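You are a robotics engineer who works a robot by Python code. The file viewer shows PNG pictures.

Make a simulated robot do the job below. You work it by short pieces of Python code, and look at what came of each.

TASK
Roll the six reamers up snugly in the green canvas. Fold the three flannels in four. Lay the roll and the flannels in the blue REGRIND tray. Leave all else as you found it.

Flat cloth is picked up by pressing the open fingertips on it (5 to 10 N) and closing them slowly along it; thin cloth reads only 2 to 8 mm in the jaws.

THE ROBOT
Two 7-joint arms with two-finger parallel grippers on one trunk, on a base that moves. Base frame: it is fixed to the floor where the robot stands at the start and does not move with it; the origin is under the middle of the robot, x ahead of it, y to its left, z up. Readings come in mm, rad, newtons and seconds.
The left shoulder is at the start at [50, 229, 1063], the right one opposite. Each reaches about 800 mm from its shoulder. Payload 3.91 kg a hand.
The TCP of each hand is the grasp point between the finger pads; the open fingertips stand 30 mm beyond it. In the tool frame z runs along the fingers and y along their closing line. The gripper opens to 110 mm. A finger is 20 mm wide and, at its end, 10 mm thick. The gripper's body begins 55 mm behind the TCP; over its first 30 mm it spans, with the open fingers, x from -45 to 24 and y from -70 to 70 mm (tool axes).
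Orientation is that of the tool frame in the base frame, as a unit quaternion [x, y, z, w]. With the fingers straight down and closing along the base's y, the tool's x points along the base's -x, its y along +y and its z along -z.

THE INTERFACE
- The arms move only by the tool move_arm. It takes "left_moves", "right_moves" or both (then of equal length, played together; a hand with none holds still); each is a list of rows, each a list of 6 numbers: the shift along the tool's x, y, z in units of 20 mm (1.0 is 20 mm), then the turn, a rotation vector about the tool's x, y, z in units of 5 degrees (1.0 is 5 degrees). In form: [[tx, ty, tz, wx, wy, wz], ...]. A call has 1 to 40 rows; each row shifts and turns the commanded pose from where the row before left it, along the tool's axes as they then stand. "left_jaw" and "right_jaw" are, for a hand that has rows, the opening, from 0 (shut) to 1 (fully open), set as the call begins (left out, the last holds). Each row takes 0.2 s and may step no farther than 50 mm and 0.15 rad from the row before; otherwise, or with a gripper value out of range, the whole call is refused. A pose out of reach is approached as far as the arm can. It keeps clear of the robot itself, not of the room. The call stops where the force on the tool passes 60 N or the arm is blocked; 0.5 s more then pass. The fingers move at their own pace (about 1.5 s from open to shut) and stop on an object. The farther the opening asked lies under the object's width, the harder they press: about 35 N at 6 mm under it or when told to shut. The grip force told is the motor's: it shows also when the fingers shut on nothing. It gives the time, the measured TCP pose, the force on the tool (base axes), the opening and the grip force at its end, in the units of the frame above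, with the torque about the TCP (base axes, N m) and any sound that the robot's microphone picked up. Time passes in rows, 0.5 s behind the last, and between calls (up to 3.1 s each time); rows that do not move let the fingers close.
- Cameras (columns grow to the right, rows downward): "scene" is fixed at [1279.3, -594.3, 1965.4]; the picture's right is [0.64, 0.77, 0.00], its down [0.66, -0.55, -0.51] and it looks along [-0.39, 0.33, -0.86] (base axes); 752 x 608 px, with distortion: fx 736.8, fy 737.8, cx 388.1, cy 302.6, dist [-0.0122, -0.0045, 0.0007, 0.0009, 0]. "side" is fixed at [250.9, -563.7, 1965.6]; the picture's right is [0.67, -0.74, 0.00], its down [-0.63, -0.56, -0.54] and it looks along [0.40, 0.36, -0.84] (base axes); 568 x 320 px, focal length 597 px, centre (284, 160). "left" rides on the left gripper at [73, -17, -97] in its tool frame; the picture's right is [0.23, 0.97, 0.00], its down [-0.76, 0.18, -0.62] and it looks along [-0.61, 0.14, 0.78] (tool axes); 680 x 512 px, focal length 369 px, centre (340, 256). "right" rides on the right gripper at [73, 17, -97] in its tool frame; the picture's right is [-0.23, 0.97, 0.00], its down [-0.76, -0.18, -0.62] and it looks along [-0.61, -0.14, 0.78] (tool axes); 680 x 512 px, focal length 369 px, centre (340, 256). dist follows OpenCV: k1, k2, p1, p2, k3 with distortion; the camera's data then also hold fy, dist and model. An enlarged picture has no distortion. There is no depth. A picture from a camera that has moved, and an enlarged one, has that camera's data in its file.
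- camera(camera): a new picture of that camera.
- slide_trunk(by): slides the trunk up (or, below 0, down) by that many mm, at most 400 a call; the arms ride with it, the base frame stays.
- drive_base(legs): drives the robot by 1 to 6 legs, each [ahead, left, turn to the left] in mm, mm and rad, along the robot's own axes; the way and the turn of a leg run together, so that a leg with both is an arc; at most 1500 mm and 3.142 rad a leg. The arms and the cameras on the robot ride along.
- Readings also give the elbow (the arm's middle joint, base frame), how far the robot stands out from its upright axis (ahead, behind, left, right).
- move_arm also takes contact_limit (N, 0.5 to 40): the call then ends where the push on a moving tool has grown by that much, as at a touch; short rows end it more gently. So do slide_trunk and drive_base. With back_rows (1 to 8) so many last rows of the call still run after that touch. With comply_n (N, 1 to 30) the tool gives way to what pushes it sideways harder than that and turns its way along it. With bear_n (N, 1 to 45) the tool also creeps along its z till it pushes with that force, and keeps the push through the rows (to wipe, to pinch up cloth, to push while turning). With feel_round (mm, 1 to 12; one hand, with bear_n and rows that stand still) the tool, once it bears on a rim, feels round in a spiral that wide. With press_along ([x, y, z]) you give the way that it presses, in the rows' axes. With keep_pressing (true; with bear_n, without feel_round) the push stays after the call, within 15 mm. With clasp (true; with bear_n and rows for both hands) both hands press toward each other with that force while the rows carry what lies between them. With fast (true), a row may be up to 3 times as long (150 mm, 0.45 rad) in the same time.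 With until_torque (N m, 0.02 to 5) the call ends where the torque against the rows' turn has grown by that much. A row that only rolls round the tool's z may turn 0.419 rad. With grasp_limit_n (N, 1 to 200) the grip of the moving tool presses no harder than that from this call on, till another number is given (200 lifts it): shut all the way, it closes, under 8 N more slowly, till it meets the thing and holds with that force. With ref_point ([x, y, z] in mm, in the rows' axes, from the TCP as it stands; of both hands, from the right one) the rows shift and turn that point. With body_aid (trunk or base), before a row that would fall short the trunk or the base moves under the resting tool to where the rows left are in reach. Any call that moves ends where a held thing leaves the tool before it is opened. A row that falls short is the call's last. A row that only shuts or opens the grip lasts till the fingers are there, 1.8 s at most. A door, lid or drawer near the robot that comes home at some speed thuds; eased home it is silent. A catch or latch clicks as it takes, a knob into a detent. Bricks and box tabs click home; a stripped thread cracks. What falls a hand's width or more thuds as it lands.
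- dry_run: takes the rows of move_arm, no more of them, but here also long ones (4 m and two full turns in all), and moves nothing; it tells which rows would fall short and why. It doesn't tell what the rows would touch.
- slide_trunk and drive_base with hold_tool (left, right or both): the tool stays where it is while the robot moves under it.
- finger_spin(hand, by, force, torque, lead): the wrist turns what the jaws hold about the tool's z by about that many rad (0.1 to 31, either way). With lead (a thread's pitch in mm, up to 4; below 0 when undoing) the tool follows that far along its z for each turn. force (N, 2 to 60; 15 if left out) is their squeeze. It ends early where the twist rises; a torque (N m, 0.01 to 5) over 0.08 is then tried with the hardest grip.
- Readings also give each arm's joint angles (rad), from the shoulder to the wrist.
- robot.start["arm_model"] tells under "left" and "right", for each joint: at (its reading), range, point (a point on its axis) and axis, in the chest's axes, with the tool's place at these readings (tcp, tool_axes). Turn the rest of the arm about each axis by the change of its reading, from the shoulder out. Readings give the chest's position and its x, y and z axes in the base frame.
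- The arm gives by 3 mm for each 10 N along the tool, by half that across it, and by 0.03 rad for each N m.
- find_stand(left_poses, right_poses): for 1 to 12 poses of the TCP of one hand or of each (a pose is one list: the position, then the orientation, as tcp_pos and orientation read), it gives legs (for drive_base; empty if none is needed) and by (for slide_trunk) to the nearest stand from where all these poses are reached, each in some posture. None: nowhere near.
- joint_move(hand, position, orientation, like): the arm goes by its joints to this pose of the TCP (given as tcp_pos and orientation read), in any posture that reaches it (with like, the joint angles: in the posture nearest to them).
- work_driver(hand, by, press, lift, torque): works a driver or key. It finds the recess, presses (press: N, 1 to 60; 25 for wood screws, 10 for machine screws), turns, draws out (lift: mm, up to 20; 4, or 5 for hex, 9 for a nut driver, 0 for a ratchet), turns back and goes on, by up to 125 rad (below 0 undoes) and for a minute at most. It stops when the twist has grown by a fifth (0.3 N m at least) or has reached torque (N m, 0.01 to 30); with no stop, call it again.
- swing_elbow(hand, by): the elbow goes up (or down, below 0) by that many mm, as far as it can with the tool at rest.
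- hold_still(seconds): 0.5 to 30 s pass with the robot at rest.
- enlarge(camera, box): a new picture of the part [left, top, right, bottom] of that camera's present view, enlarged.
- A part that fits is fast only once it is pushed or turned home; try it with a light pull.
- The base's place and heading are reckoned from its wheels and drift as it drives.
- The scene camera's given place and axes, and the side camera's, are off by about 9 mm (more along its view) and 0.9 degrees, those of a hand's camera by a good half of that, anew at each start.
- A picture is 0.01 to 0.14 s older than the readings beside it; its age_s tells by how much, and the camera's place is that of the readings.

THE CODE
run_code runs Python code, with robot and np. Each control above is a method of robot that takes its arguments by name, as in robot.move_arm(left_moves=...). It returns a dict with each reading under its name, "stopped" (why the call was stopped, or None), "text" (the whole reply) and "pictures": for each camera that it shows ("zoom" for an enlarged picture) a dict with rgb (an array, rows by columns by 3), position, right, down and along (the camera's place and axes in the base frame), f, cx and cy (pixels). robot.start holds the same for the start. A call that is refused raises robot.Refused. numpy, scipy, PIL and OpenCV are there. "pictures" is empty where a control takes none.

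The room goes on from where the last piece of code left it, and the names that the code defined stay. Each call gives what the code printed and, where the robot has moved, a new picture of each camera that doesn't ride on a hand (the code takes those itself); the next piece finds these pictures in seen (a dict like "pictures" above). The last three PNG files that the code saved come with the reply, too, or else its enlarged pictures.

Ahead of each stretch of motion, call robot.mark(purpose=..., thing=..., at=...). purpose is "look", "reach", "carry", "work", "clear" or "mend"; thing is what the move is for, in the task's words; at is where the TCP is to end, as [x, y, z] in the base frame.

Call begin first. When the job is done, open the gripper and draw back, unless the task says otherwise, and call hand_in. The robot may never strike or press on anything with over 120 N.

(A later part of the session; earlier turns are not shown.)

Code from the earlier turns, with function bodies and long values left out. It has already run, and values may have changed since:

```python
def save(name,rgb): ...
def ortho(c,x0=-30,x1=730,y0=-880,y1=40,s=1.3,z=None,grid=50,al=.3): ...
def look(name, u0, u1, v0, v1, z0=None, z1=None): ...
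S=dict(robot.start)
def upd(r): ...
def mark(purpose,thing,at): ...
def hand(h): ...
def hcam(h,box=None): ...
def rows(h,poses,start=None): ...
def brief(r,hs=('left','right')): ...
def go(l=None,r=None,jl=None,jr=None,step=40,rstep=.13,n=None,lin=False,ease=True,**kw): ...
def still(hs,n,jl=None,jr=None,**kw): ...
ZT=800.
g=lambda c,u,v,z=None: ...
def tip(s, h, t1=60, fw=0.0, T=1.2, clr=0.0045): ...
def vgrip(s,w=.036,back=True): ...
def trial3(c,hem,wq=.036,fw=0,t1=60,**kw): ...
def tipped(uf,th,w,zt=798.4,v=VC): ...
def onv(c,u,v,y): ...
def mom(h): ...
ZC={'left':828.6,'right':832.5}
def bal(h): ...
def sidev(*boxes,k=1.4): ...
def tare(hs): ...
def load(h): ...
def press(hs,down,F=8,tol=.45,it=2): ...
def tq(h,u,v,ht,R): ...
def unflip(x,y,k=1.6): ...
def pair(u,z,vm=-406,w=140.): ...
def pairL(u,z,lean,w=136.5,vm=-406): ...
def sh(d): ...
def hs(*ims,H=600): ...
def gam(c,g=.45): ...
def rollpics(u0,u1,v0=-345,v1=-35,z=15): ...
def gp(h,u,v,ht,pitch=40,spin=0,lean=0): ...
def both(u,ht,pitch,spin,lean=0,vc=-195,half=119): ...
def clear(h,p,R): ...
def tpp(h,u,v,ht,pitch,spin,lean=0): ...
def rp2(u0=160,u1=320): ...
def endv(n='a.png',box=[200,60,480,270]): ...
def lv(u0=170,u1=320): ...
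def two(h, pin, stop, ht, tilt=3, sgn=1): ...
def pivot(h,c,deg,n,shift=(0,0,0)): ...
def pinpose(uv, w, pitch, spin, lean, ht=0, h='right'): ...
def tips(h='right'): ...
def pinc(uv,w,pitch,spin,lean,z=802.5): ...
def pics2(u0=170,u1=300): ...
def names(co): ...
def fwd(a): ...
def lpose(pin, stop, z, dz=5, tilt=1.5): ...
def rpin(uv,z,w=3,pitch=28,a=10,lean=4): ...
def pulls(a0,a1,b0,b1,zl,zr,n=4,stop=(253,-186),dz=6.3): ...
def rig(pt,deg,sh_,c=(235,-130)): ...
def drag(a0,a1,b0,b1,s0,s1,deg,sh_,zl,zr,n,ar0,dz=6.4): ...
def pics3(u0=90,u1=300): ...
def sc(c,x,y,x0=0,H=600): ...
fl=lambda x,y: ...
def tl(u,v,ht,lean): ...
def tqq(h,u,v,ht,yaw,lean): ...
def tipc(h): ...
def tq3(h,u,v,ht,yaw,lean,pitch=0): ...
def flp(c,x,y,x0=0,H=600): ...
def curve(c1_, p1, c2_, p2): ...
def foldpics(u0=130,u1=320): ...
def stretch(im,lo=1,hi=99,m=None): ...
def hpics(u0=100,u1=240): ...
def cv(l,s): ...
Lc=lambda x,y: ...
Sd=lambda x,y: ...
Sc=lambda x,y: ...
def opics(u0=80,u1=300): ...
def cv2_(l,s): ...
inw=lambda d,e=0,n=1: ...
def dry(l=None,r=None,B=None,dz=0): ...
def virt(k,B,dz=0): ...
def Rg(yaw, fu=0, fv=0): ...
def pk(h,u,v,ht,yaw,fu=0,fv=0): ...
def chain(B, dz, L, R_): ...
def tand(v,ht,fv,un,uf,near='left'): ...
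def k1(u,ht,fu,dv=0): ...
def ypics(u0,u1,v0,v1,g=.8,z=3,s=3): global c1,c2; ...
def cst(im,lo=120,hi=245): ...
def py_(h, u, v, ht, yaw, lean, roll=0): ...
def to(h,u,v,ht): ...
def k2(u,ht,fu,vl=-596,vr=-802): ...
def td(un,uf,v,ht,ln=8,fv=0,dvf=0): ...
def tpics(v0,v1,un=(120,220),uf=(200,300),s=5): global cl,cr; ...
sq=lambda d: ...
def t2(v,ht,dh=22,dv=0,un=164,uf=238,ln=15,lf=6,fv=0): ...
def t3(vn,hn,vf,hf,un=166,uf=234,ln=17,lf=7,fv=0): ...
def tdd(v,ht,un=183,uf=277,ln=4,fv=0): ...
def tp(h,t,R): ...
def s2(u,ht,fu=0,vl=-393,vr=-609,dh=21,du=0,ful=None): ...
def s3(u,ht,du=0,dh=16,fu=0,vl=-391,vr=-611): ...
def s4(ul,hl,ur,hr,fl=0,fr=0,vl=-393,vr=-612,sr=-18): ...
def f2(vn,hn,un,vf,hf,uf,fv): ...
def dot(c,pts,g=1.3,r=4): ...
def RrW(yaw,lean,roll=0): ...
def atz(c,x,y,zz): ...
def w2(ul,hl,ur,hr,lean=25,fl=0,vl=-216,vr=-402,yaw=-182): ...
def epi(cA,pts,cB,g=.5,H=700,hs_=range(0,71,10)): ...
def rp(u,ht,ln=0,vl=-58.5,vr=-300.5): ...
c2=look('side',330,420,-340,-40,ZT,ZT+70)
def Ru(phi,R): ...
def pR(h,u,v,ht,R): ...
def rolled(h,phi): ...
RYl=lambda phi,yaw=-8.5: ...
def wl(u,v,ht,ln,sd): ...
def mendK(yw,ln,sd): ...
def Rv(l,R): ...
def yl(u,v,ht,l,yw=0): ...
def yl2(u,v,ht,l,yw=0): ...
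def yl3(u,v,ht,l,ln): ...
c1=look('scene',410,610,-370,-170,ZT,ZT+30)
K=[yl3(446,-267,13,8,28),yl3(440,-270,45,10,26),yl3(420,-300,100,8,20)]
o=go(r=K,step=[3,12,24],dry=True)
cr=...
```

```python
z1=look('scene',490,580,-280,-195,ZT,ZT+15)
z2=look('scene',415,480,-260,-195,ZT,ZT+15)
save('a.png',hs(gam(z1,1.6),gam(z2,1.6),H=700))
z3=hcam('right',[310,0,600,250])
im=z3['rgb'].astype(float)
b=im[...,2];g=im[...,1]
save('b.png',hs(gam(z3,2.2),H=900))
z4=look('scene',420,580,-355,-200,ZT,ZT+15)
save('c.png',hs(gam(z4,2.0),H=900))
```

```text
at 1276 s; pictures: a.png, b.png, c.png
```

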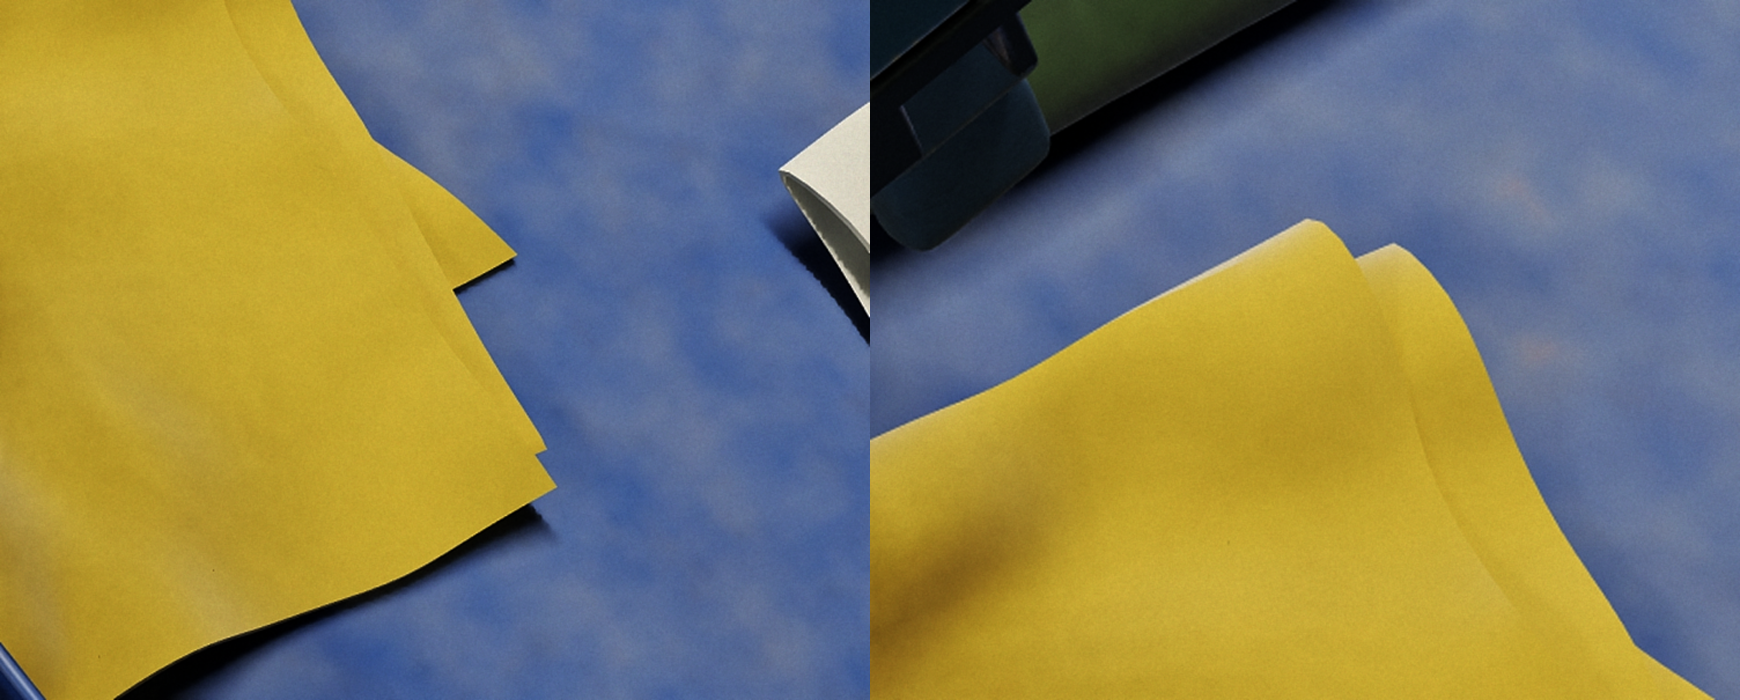

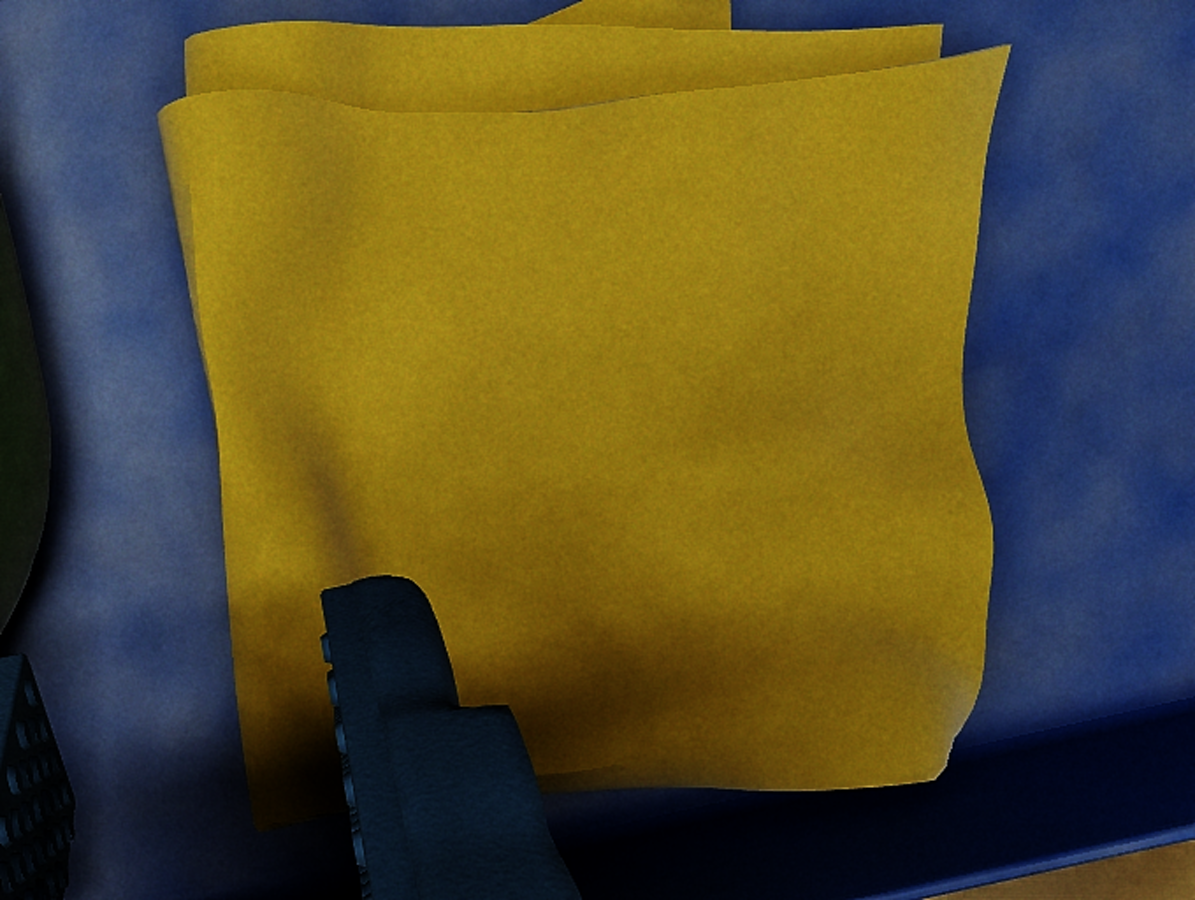

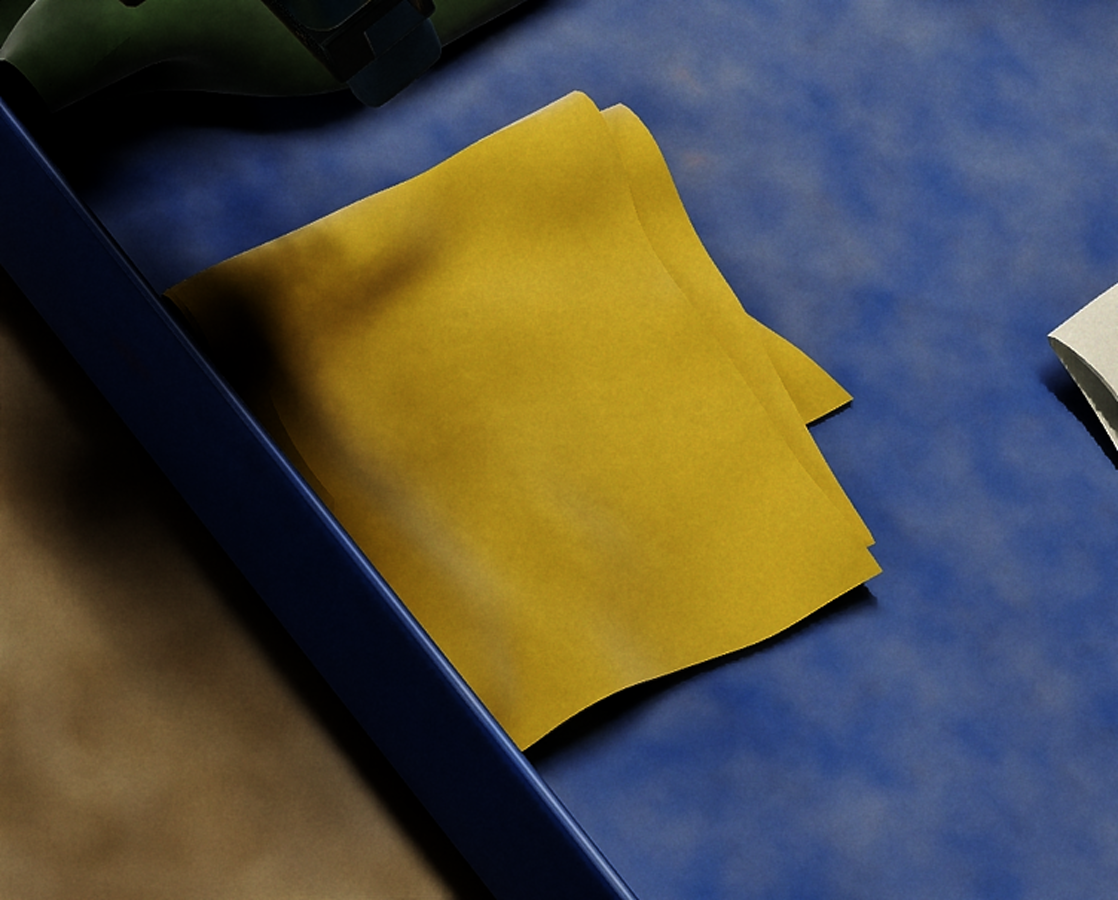

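```python
a=robot.camera(camera='scene')['pictures']['scene'];b=robot.camera(camera='side')['pictures']['side']
save('a.png',hs(gam(a,.9),gam(b,.9),H=620))
c1=look('scene',0,695,-852,0,ZT,ZT+30)
save('b.png',ortho(c1,-30,730,-880,40,1.3))
print(S['text'][:1800] if 'text' in S else S.keys())
```

```text
time_s: 1275.6
left_tcp_pos: [831.0, 254.3, 973.4]
left_orientation: [0.998, 0.07, -0.004, 0.0]
left_wrist_force: [0.1, 0.4, 0.7]
left_moment: [-0.04, 0.02, -0.03]
left_gripper_width: 45.6
left_grip_force: 0.2
left_joint angles: [1.965, 0.785, -1.833, 1.539, 1.852, -1.609, -2.173]
left_elbow: [616.0, 463.1, 1148.1]
right_tcp_pos: [918.9, 4.6, 931.7]
right_orientation: [0.724, 0.664, 0.176, -0.063]
right_wrist_force: [-0.3, 0.1, 0.7]
right_moment: [-0.06, 0.0, 0.0]
right_gripper_width: 30.0
right_grip_force: 0.1
right_joint angles: [1.679, 0.106, -1.63, 0.855, -1.29, 1.269, -0.867]
right_elbow: [634.0, -220.1, 1096.0]
right joints allow a turn about the tool's z of: [4.014, -2.094]
trunk travel left (down, up): [-284.0, 219.0]
robot x, y, heading: [304.7, 58.1, -0.106]
stands out: [670.0, 300.0, 500.0, 310.0]
chest position: [304.0, 59.4, 1063.3]
chest axes: [[0.9941, -0.1086, 0.0], [0.1086, 0.9941, 0.0001], [0.0, -0.0001, 1.0]]
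stops so far: 1
at 1276 s; pictures: a.png, b.png
```

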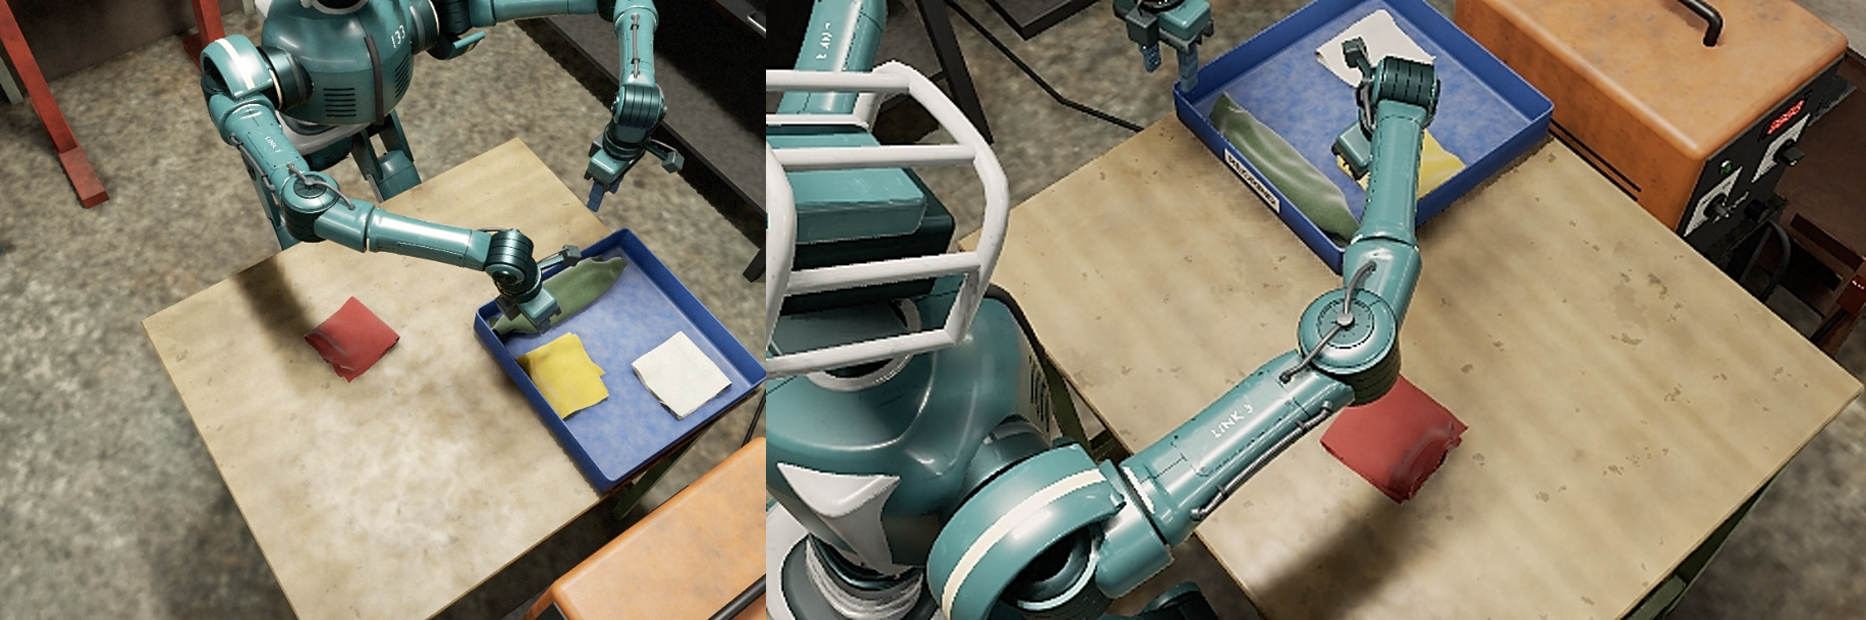

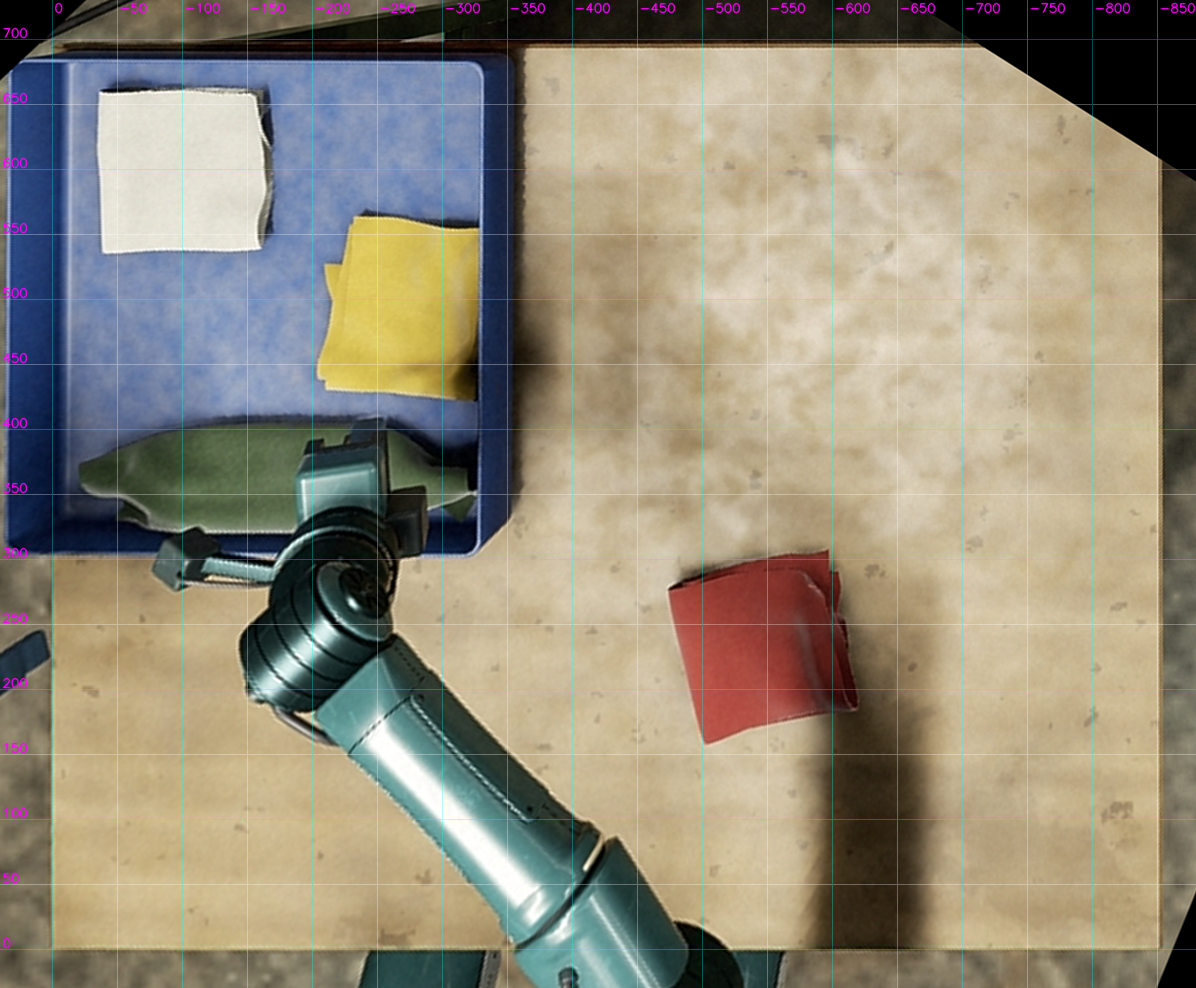

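```python
L=[pk('left',335,-100,150,-170,-8,0), wl(540,-238,55,40,4)]
Rr=[pk('right',385,-520,160,-95,-5,-10), pk('right',270,-770,190,-105,0,0)]
o=go(l=L,r=Rr,dry=True,step=45)
o=go(l=[L[0],L[1],wl(556,-241,0,40,4)],dry=True)
print(ZC)
```

```text
15 rows: every row is in reach
11 rows: left hand would fall short: row 8 (row 8: the arm would meet the other arm; short by 16.0 mm and 0.035 rad; another posture of the arm reaches the last pose; with body_aid the robot looks for a place from which the rows are in reach)
{'left': 828.6, 'right': 832.5}
at 1276 s; pictures: scene, side
```

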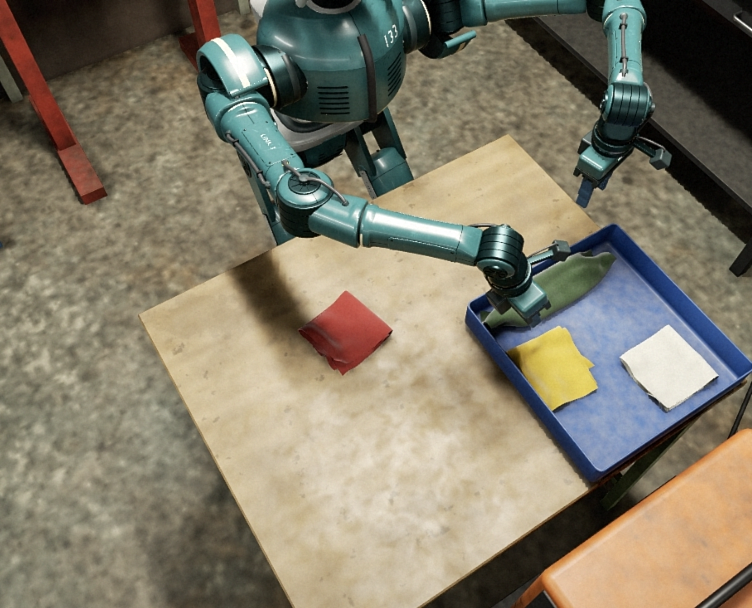

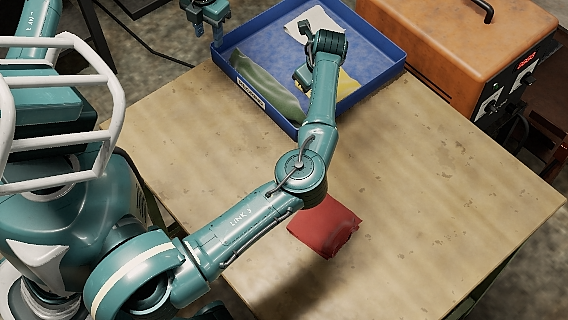

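```python
mark('mend','yellow flannel',L[1][0])
r=go(l=L,r=Rr,jl=30,jr=60,step=45)
print(tipc('left'),tipc('right'))
ch=hcam('left')
c1=look('scene',400,600,-360,-170,ZT,ZT+60)
save('a.png',hs(gam(ch,1.2),gam(c1,1.2),H=700))
save('b.png',np.hstack([gam({'rgb':ortho(c,420,600,-340,-180,4.5,ZT+7,10,.12)},1.2) for c in(ch,c1)]))
```

```text
left [ 521.  -236.4  883. ] z [0.65, -0.05, -0.76] F [0.4 0.3 0.9] w 29.7 g 0.1
right [ 271.  -769.8 1023.6] z [-0.0, -0.0, -1.0] F [-0.2 -0.1  0.6] w 60.0 g 0.1
t 1279.2 ["left joints allow a turn about the tool's z of: [0.698, -5.411]", "right joints allow a turn about the tool's z of: [4.014, -1.92]", 'stops so far: 1']
[ 540.3 -237.9   61.5] [ 270.9 -769.9  191.1]
at 1279 s; pictures: scene, side, a.png, b.png
```

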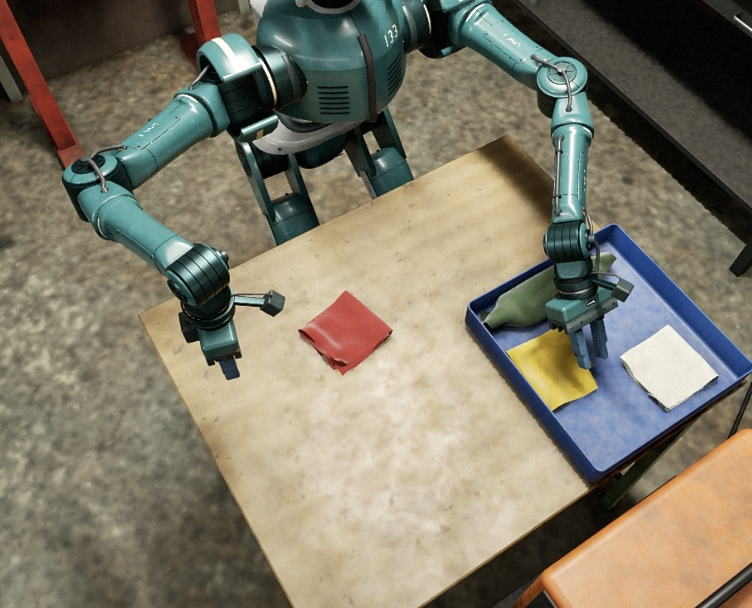

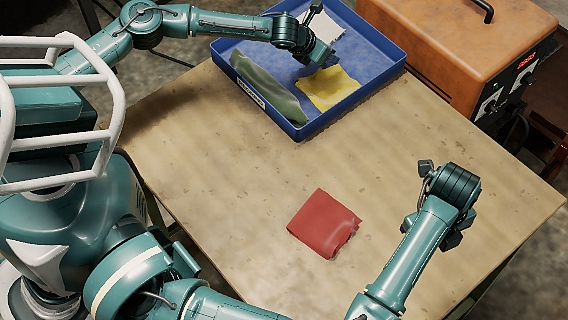

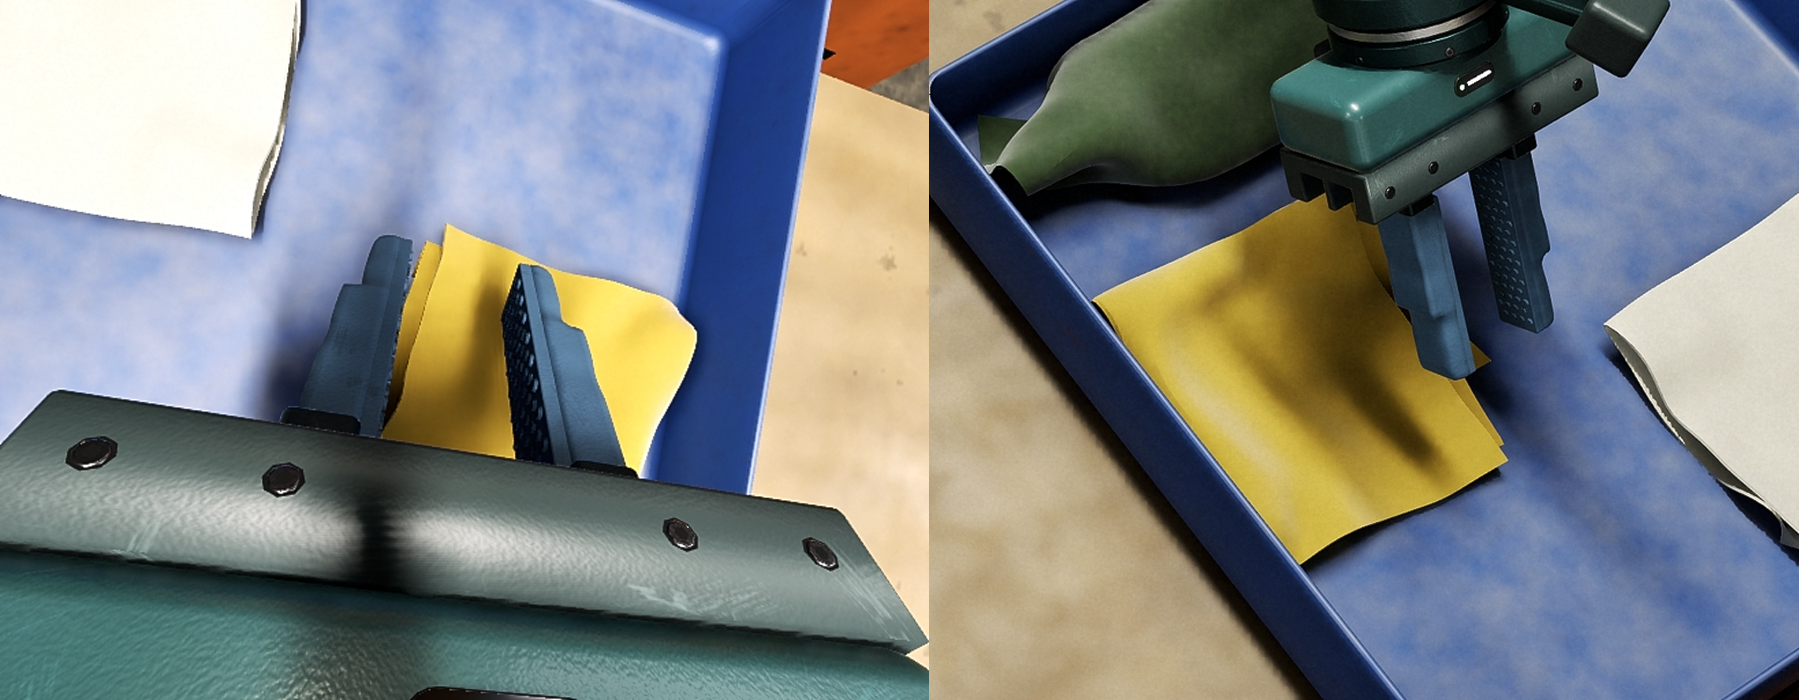

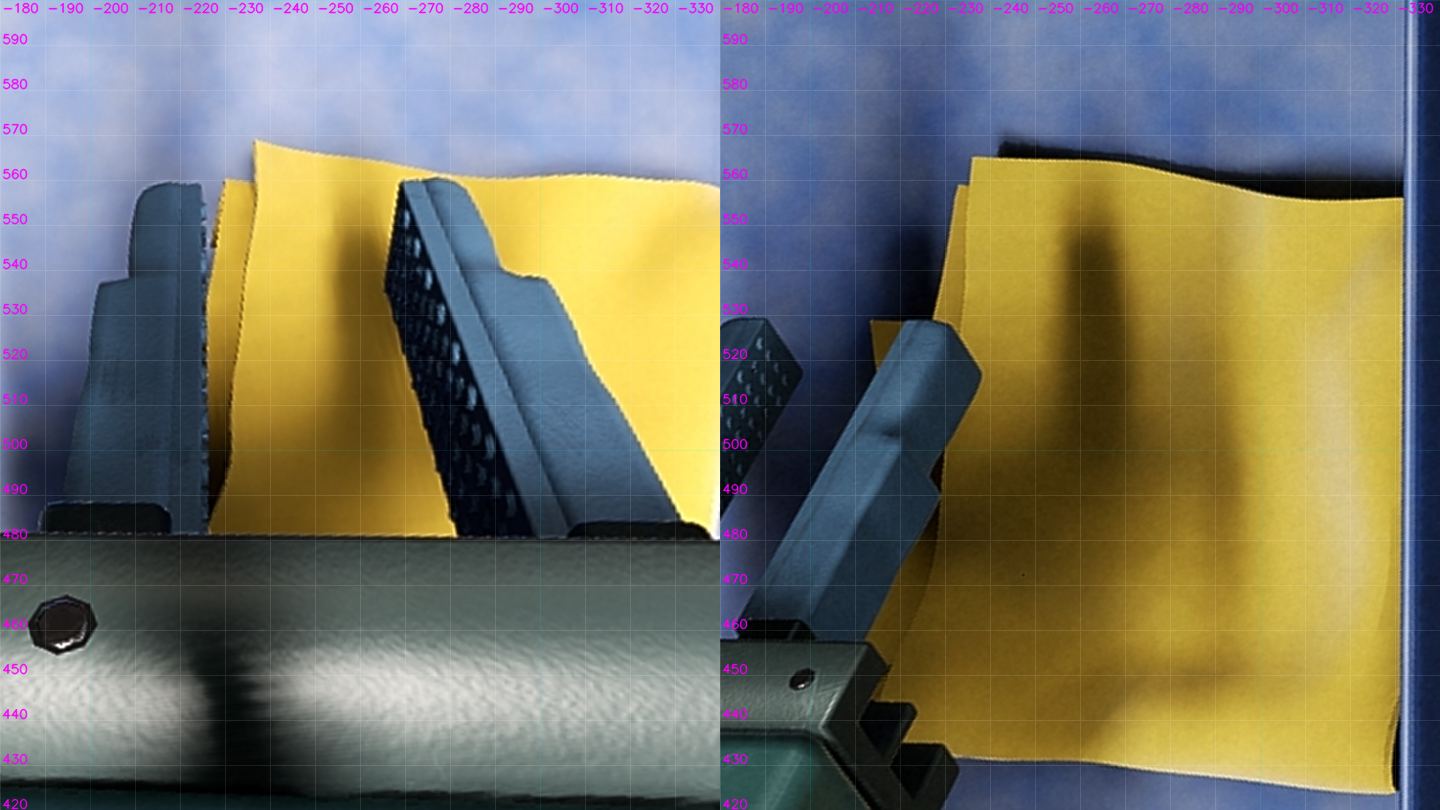

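```python
k=wl(556,-240.5,8,40,4)
o=go(l=[k],step=18,dry=True)
if 'every row' in o['text']:
    mark('mend','yellow flannel',k[0])
    tare(['left'])
    r=go(l=[k],step=18)
    r=still(['left'],4,bear_n=4.5)
    print(tipc('left'),load('left'))
    ch=hcam('left');c1=look('scene',490,600,-300,-190,ZT,ZT+40)
    save('a.png',hs(gam(ch,1.2),gam(c1,1.2),H=700))
```

```text
4 rows: every row is in reach
left [ 536.9 -239.1  836.7] z [0.64, -0.06, -0.76] F [0.3 0.3 0.8] w 29.7 g 0.1
t 1280.4 ["left joints allow a turn about the tool's z of: [0.698, -5.411]", 'stops so far: 1']
left [ 540.  -238.   833.2] z [0.64, -0.06, -0.76] F [-0.5  0.3  3.3] w 29.7 g 0.1
t 1281.5 ["left joints allow a turn about the tool's z of: [0.698, -5.411]", 'stops so far: 1']
[ 559.3 -239.7   11.7] (np.float64(-0.03195703078800381), np.float64(2.4176026278255778))
at 1282 s; pictures: scene, side, a.png
```

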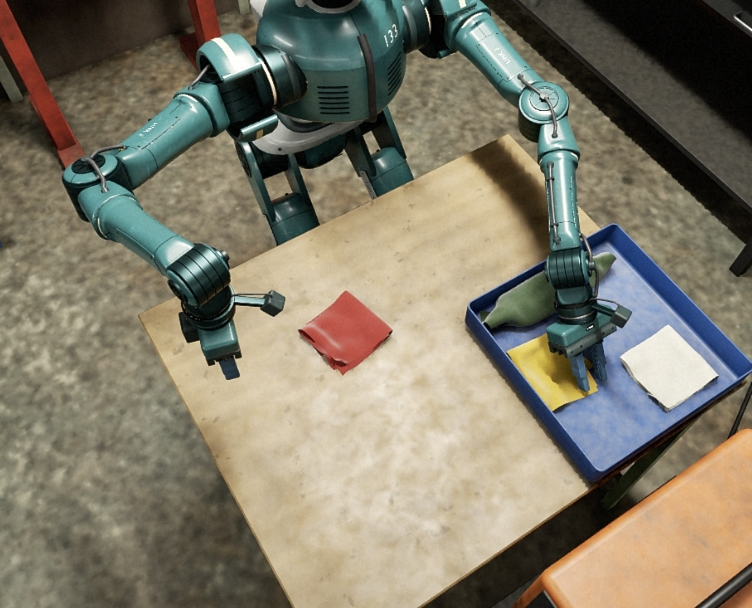

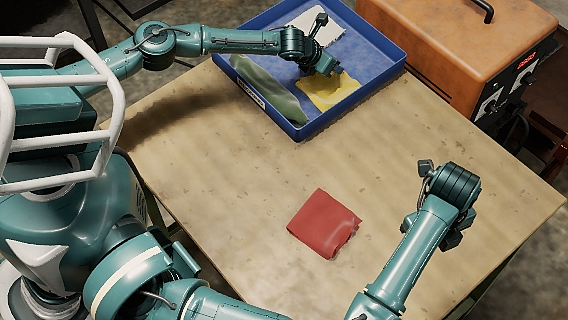

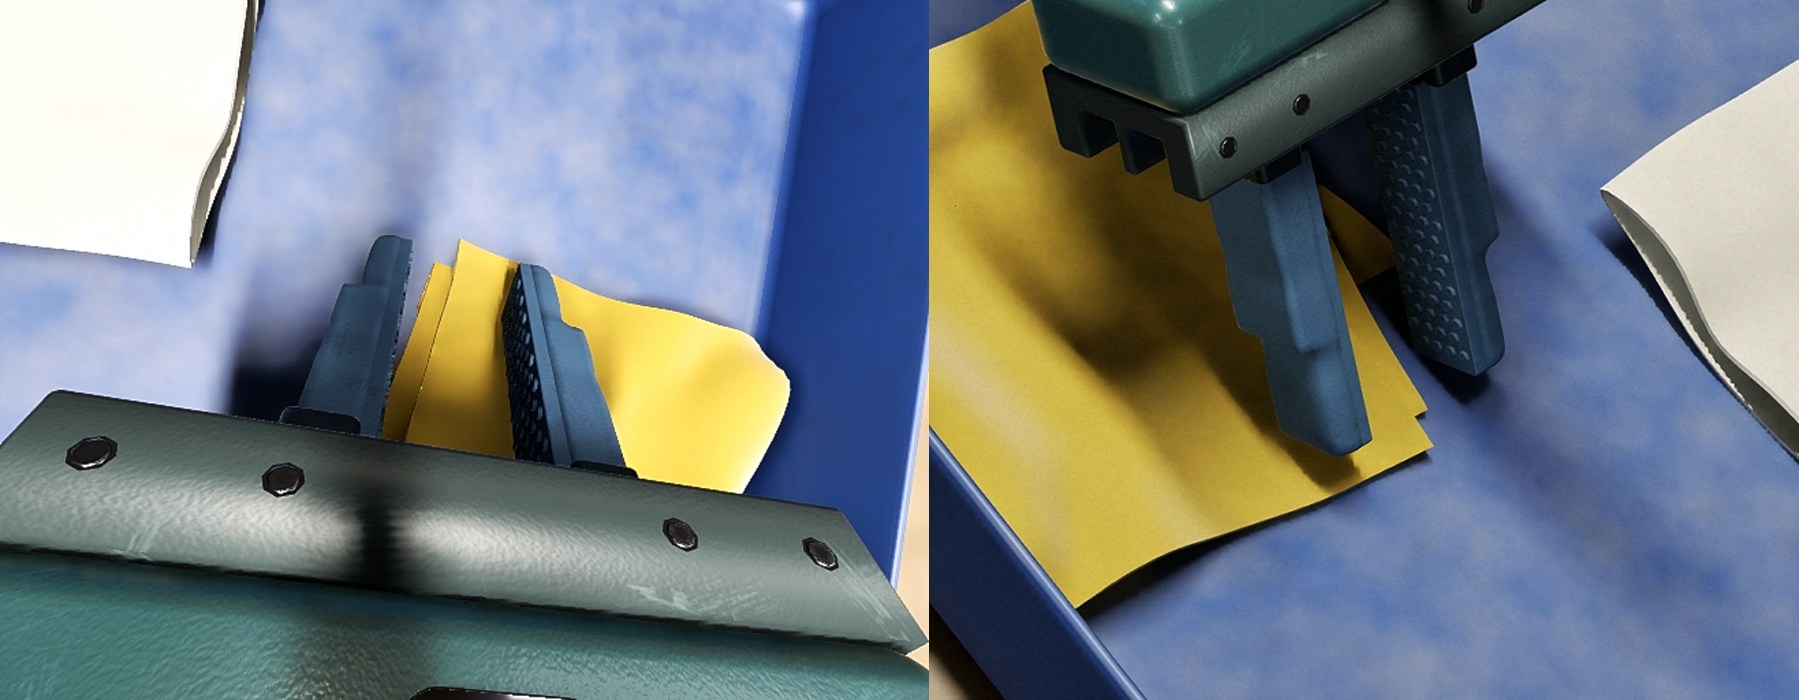

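```python
r=upd(robot.move_arm(left_moves=[[0,0,0,1.2/5*(-1),0,0]]+[[0]*6]*2,bear_n=5.5)) if False else None
p,R=hand('left')
k=rolled('left',1.2)
rw=rows('left',[k]);print(np.round(rw,3))
r=upd(robot.move_arm(left_moves=rw+[[0.]*6]*2,bear_n=5.5));brief(r,['left']);print(load('left'),tipc('left'))
r=upd(robot.move_arm(left_moves=[[0,.35,0,0,0,0],[0,.2,0,0,0,0]]+[[0.]*6]*4,left_jaw=0,bear_n=5.5));brief(r,['left']);print(load('left'),tipc('left'))
ch=hcam('left');c1=look('scene',490,600,-300,-190,ZT,ZT+40)
save('a.png',hs(gam(ch,1.2),gam(c1,1.2),H=700))
```

```text
[[-0.  -0.   0.  -0.2  0.  -0.2]]
left [ 540.5 -238.4  833.1] z [0.64, -0.07, -0.76] F [-1.4 -0.4  4.2] w 29.7 g 0.2
t 1282.4 ["left joints allow a turn about the tool's z of: [0.524, -5.585]", 'stops so far: 1']
(np.float64(0.05267588922984048), np.float64(3.5852871502788615)) [ 559.9 -240.6   11.7]
left [ 542.2 -249.3  833.5] z [0.65, -0.07, -0.76] F [-0.5  1.1  5.5] w 3.0 g 34.7
t 1283.7 ["left joints allow a turn about the tool's z of: [0.524, -5.411]", 'stops so far: 1']
(np.float64(-0.011573275428726618), np.float64(4.119254627442189)) [ 561.6 -251.5   12.1]
at 1284 s; pictures: scene, side, a.png
```

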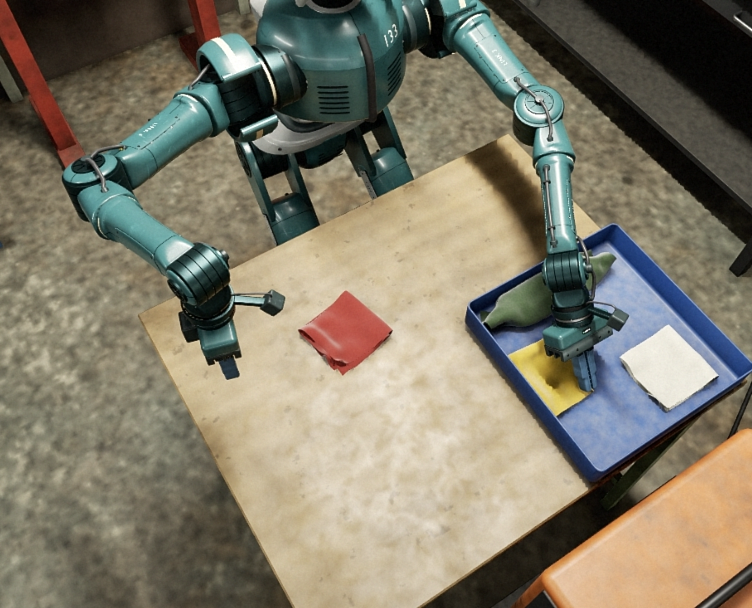

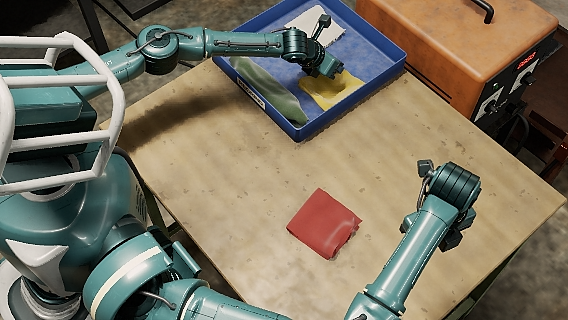

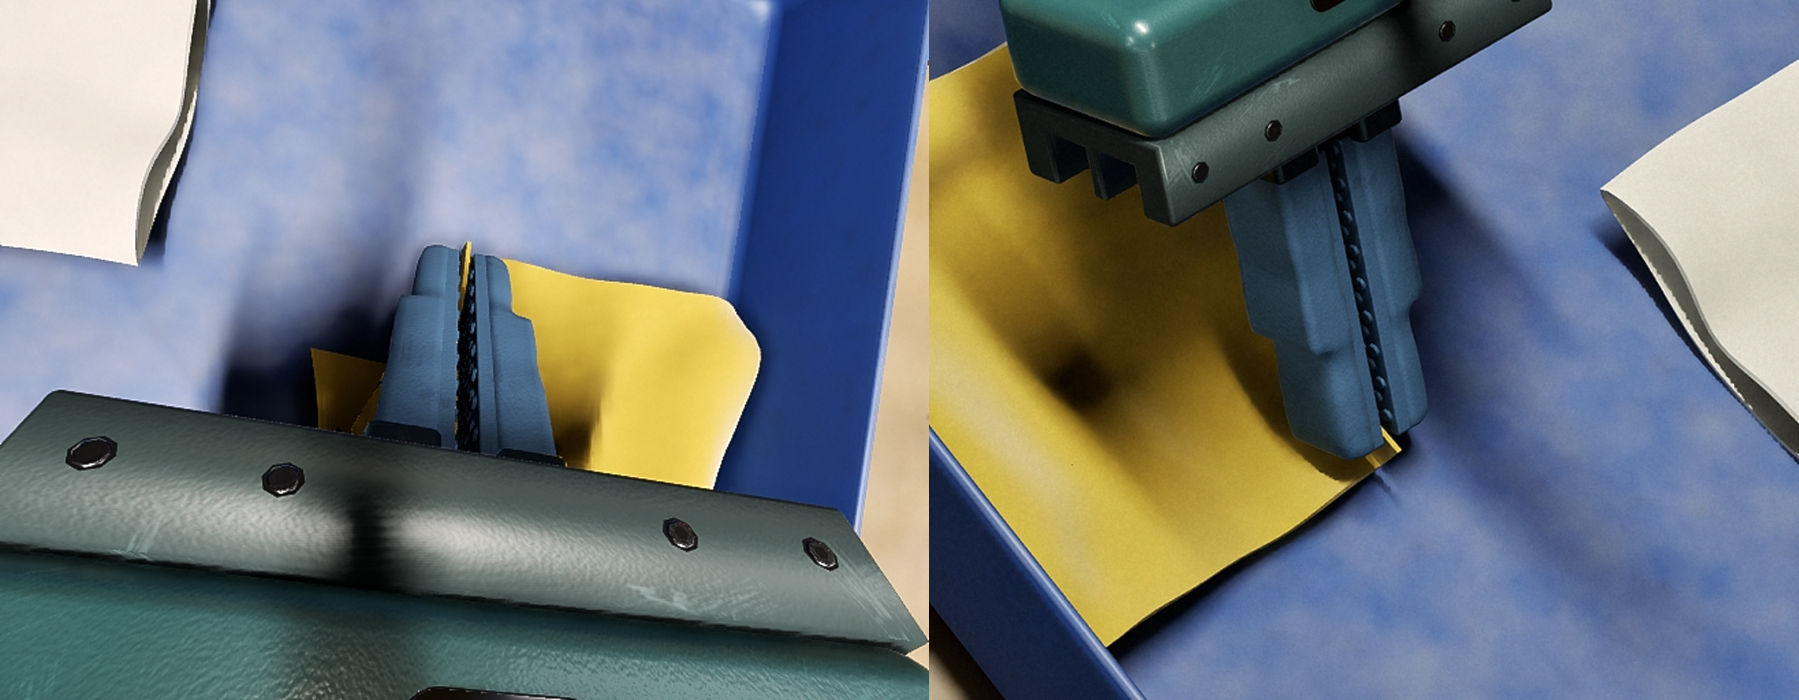

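```python
def y2(u0=400,u1=600,v0=-360,v1=-170,g=1.2,z=7,s=3.2):
    global ch,c1,c2
    ch=hcam('left');c1=look('scene',u0,u1,v0,v1,ZT,ZT+50);c2=look('side',u0,u1,v0,v1,ZT,ZT+50)
    save('a.png',hs(gam(c1,g),gam(c2,g)))
    save('b.png',np.hstack([gam({'rgb':ortho(c,u0,u1,v0,v1,s,ZT+z,10,.12)},g) for c in(ch,c1,c2)]))
y2()
```

```text
at 1284 s; pictures: a.png, b.png
```

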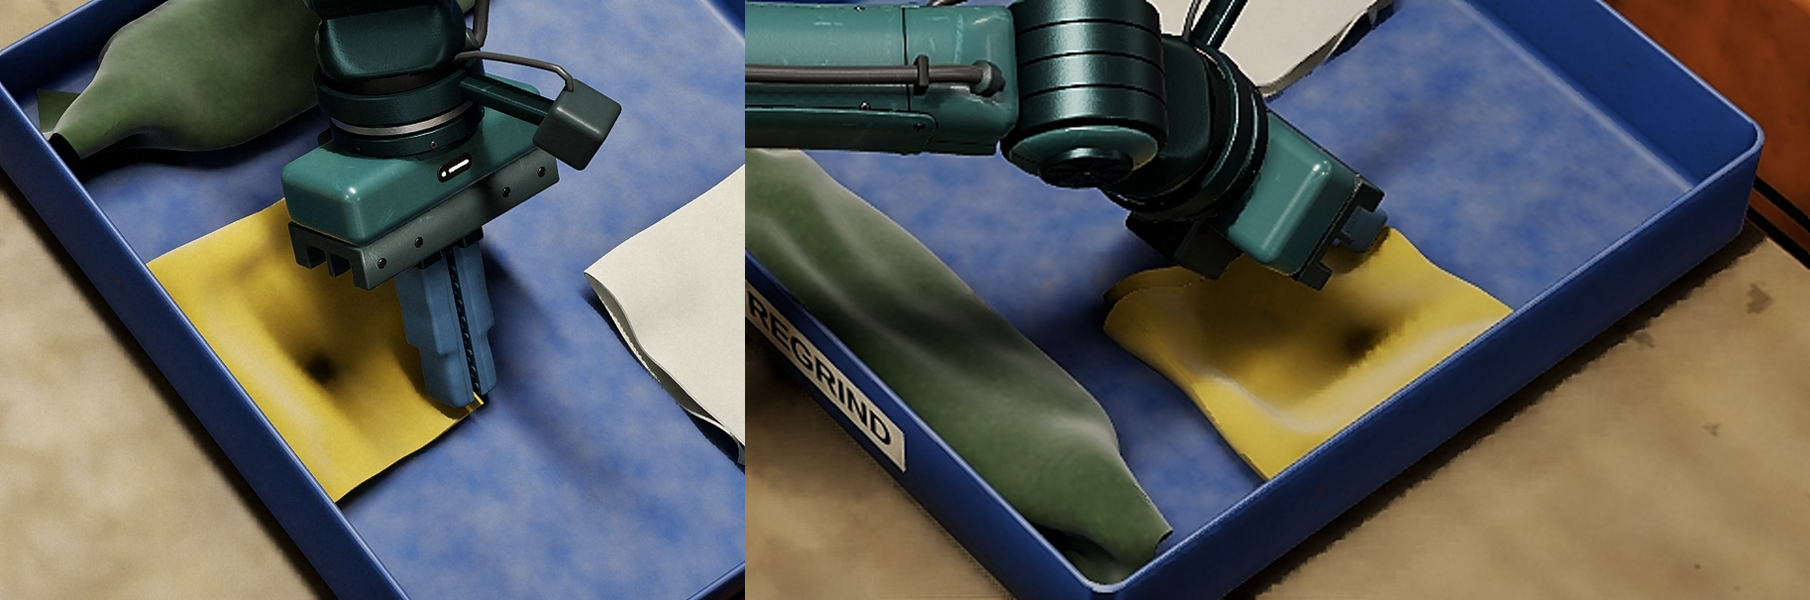

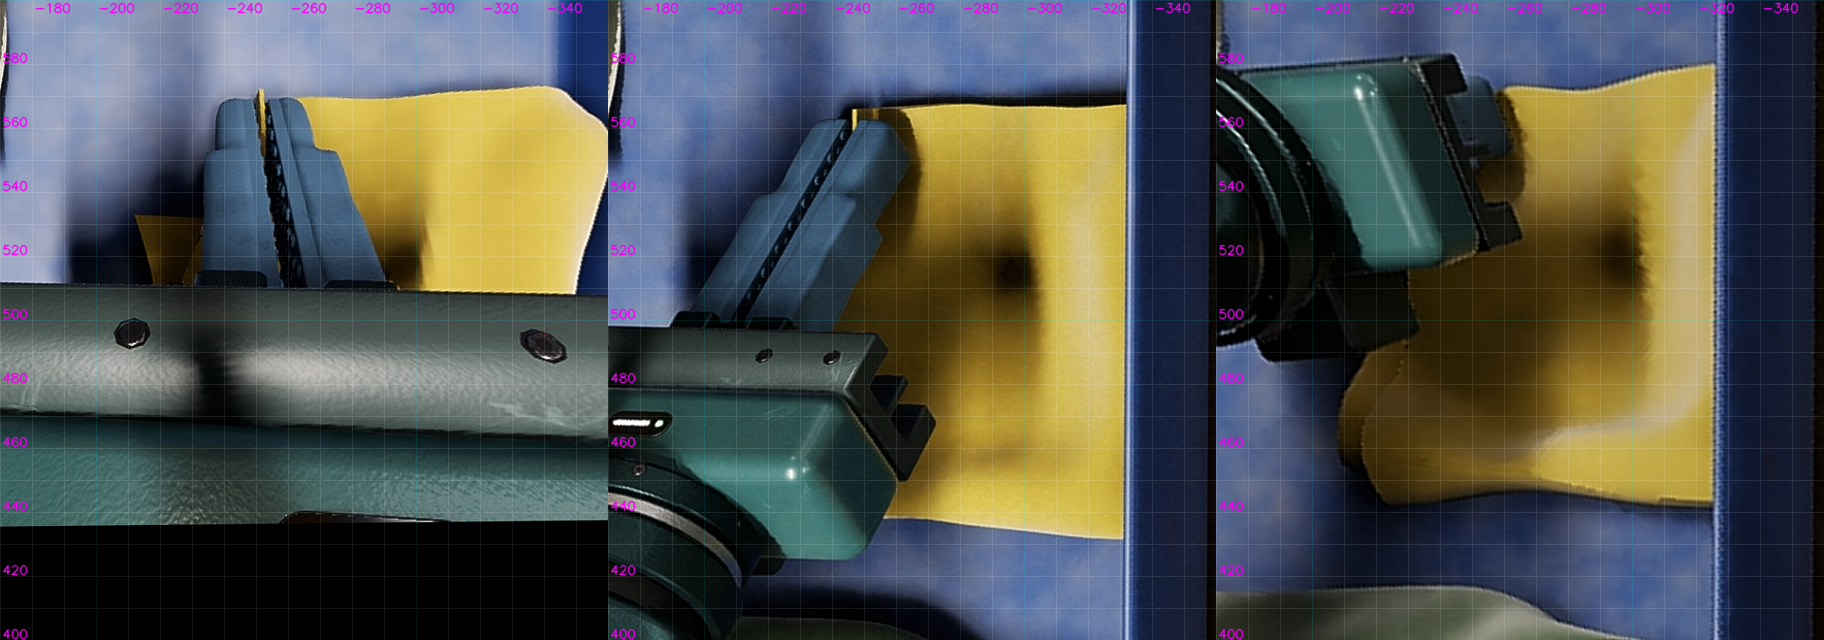

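```python
K=[wl(556,-249,20,40,5),wl(533,-242,42,40,3),wl(505,-238,55,39,0)]
o=go(l=K,step=14,dry=True)
if 'every row' in o['text']:
    mark('mend','yellow flannel',K[-1][0])
    r=go(l=K,step=14)
    print(tipc('left'));y2()
```

```text
7 rows: every row is in reach
left [ 486.8 -237.7  879.8] z [0.63, 0.01, -0.78] F [0.5 0.5 0.6] w 3.0 g 35.1
t 1285.5 ["left joints allow a turn about the tool's z of: [0.873, -5.934]", 'stops so far: 1']
[ 505.6 -237.5   57.8]
at 1286 s; pictures: scene, side, a.png, b.png
```

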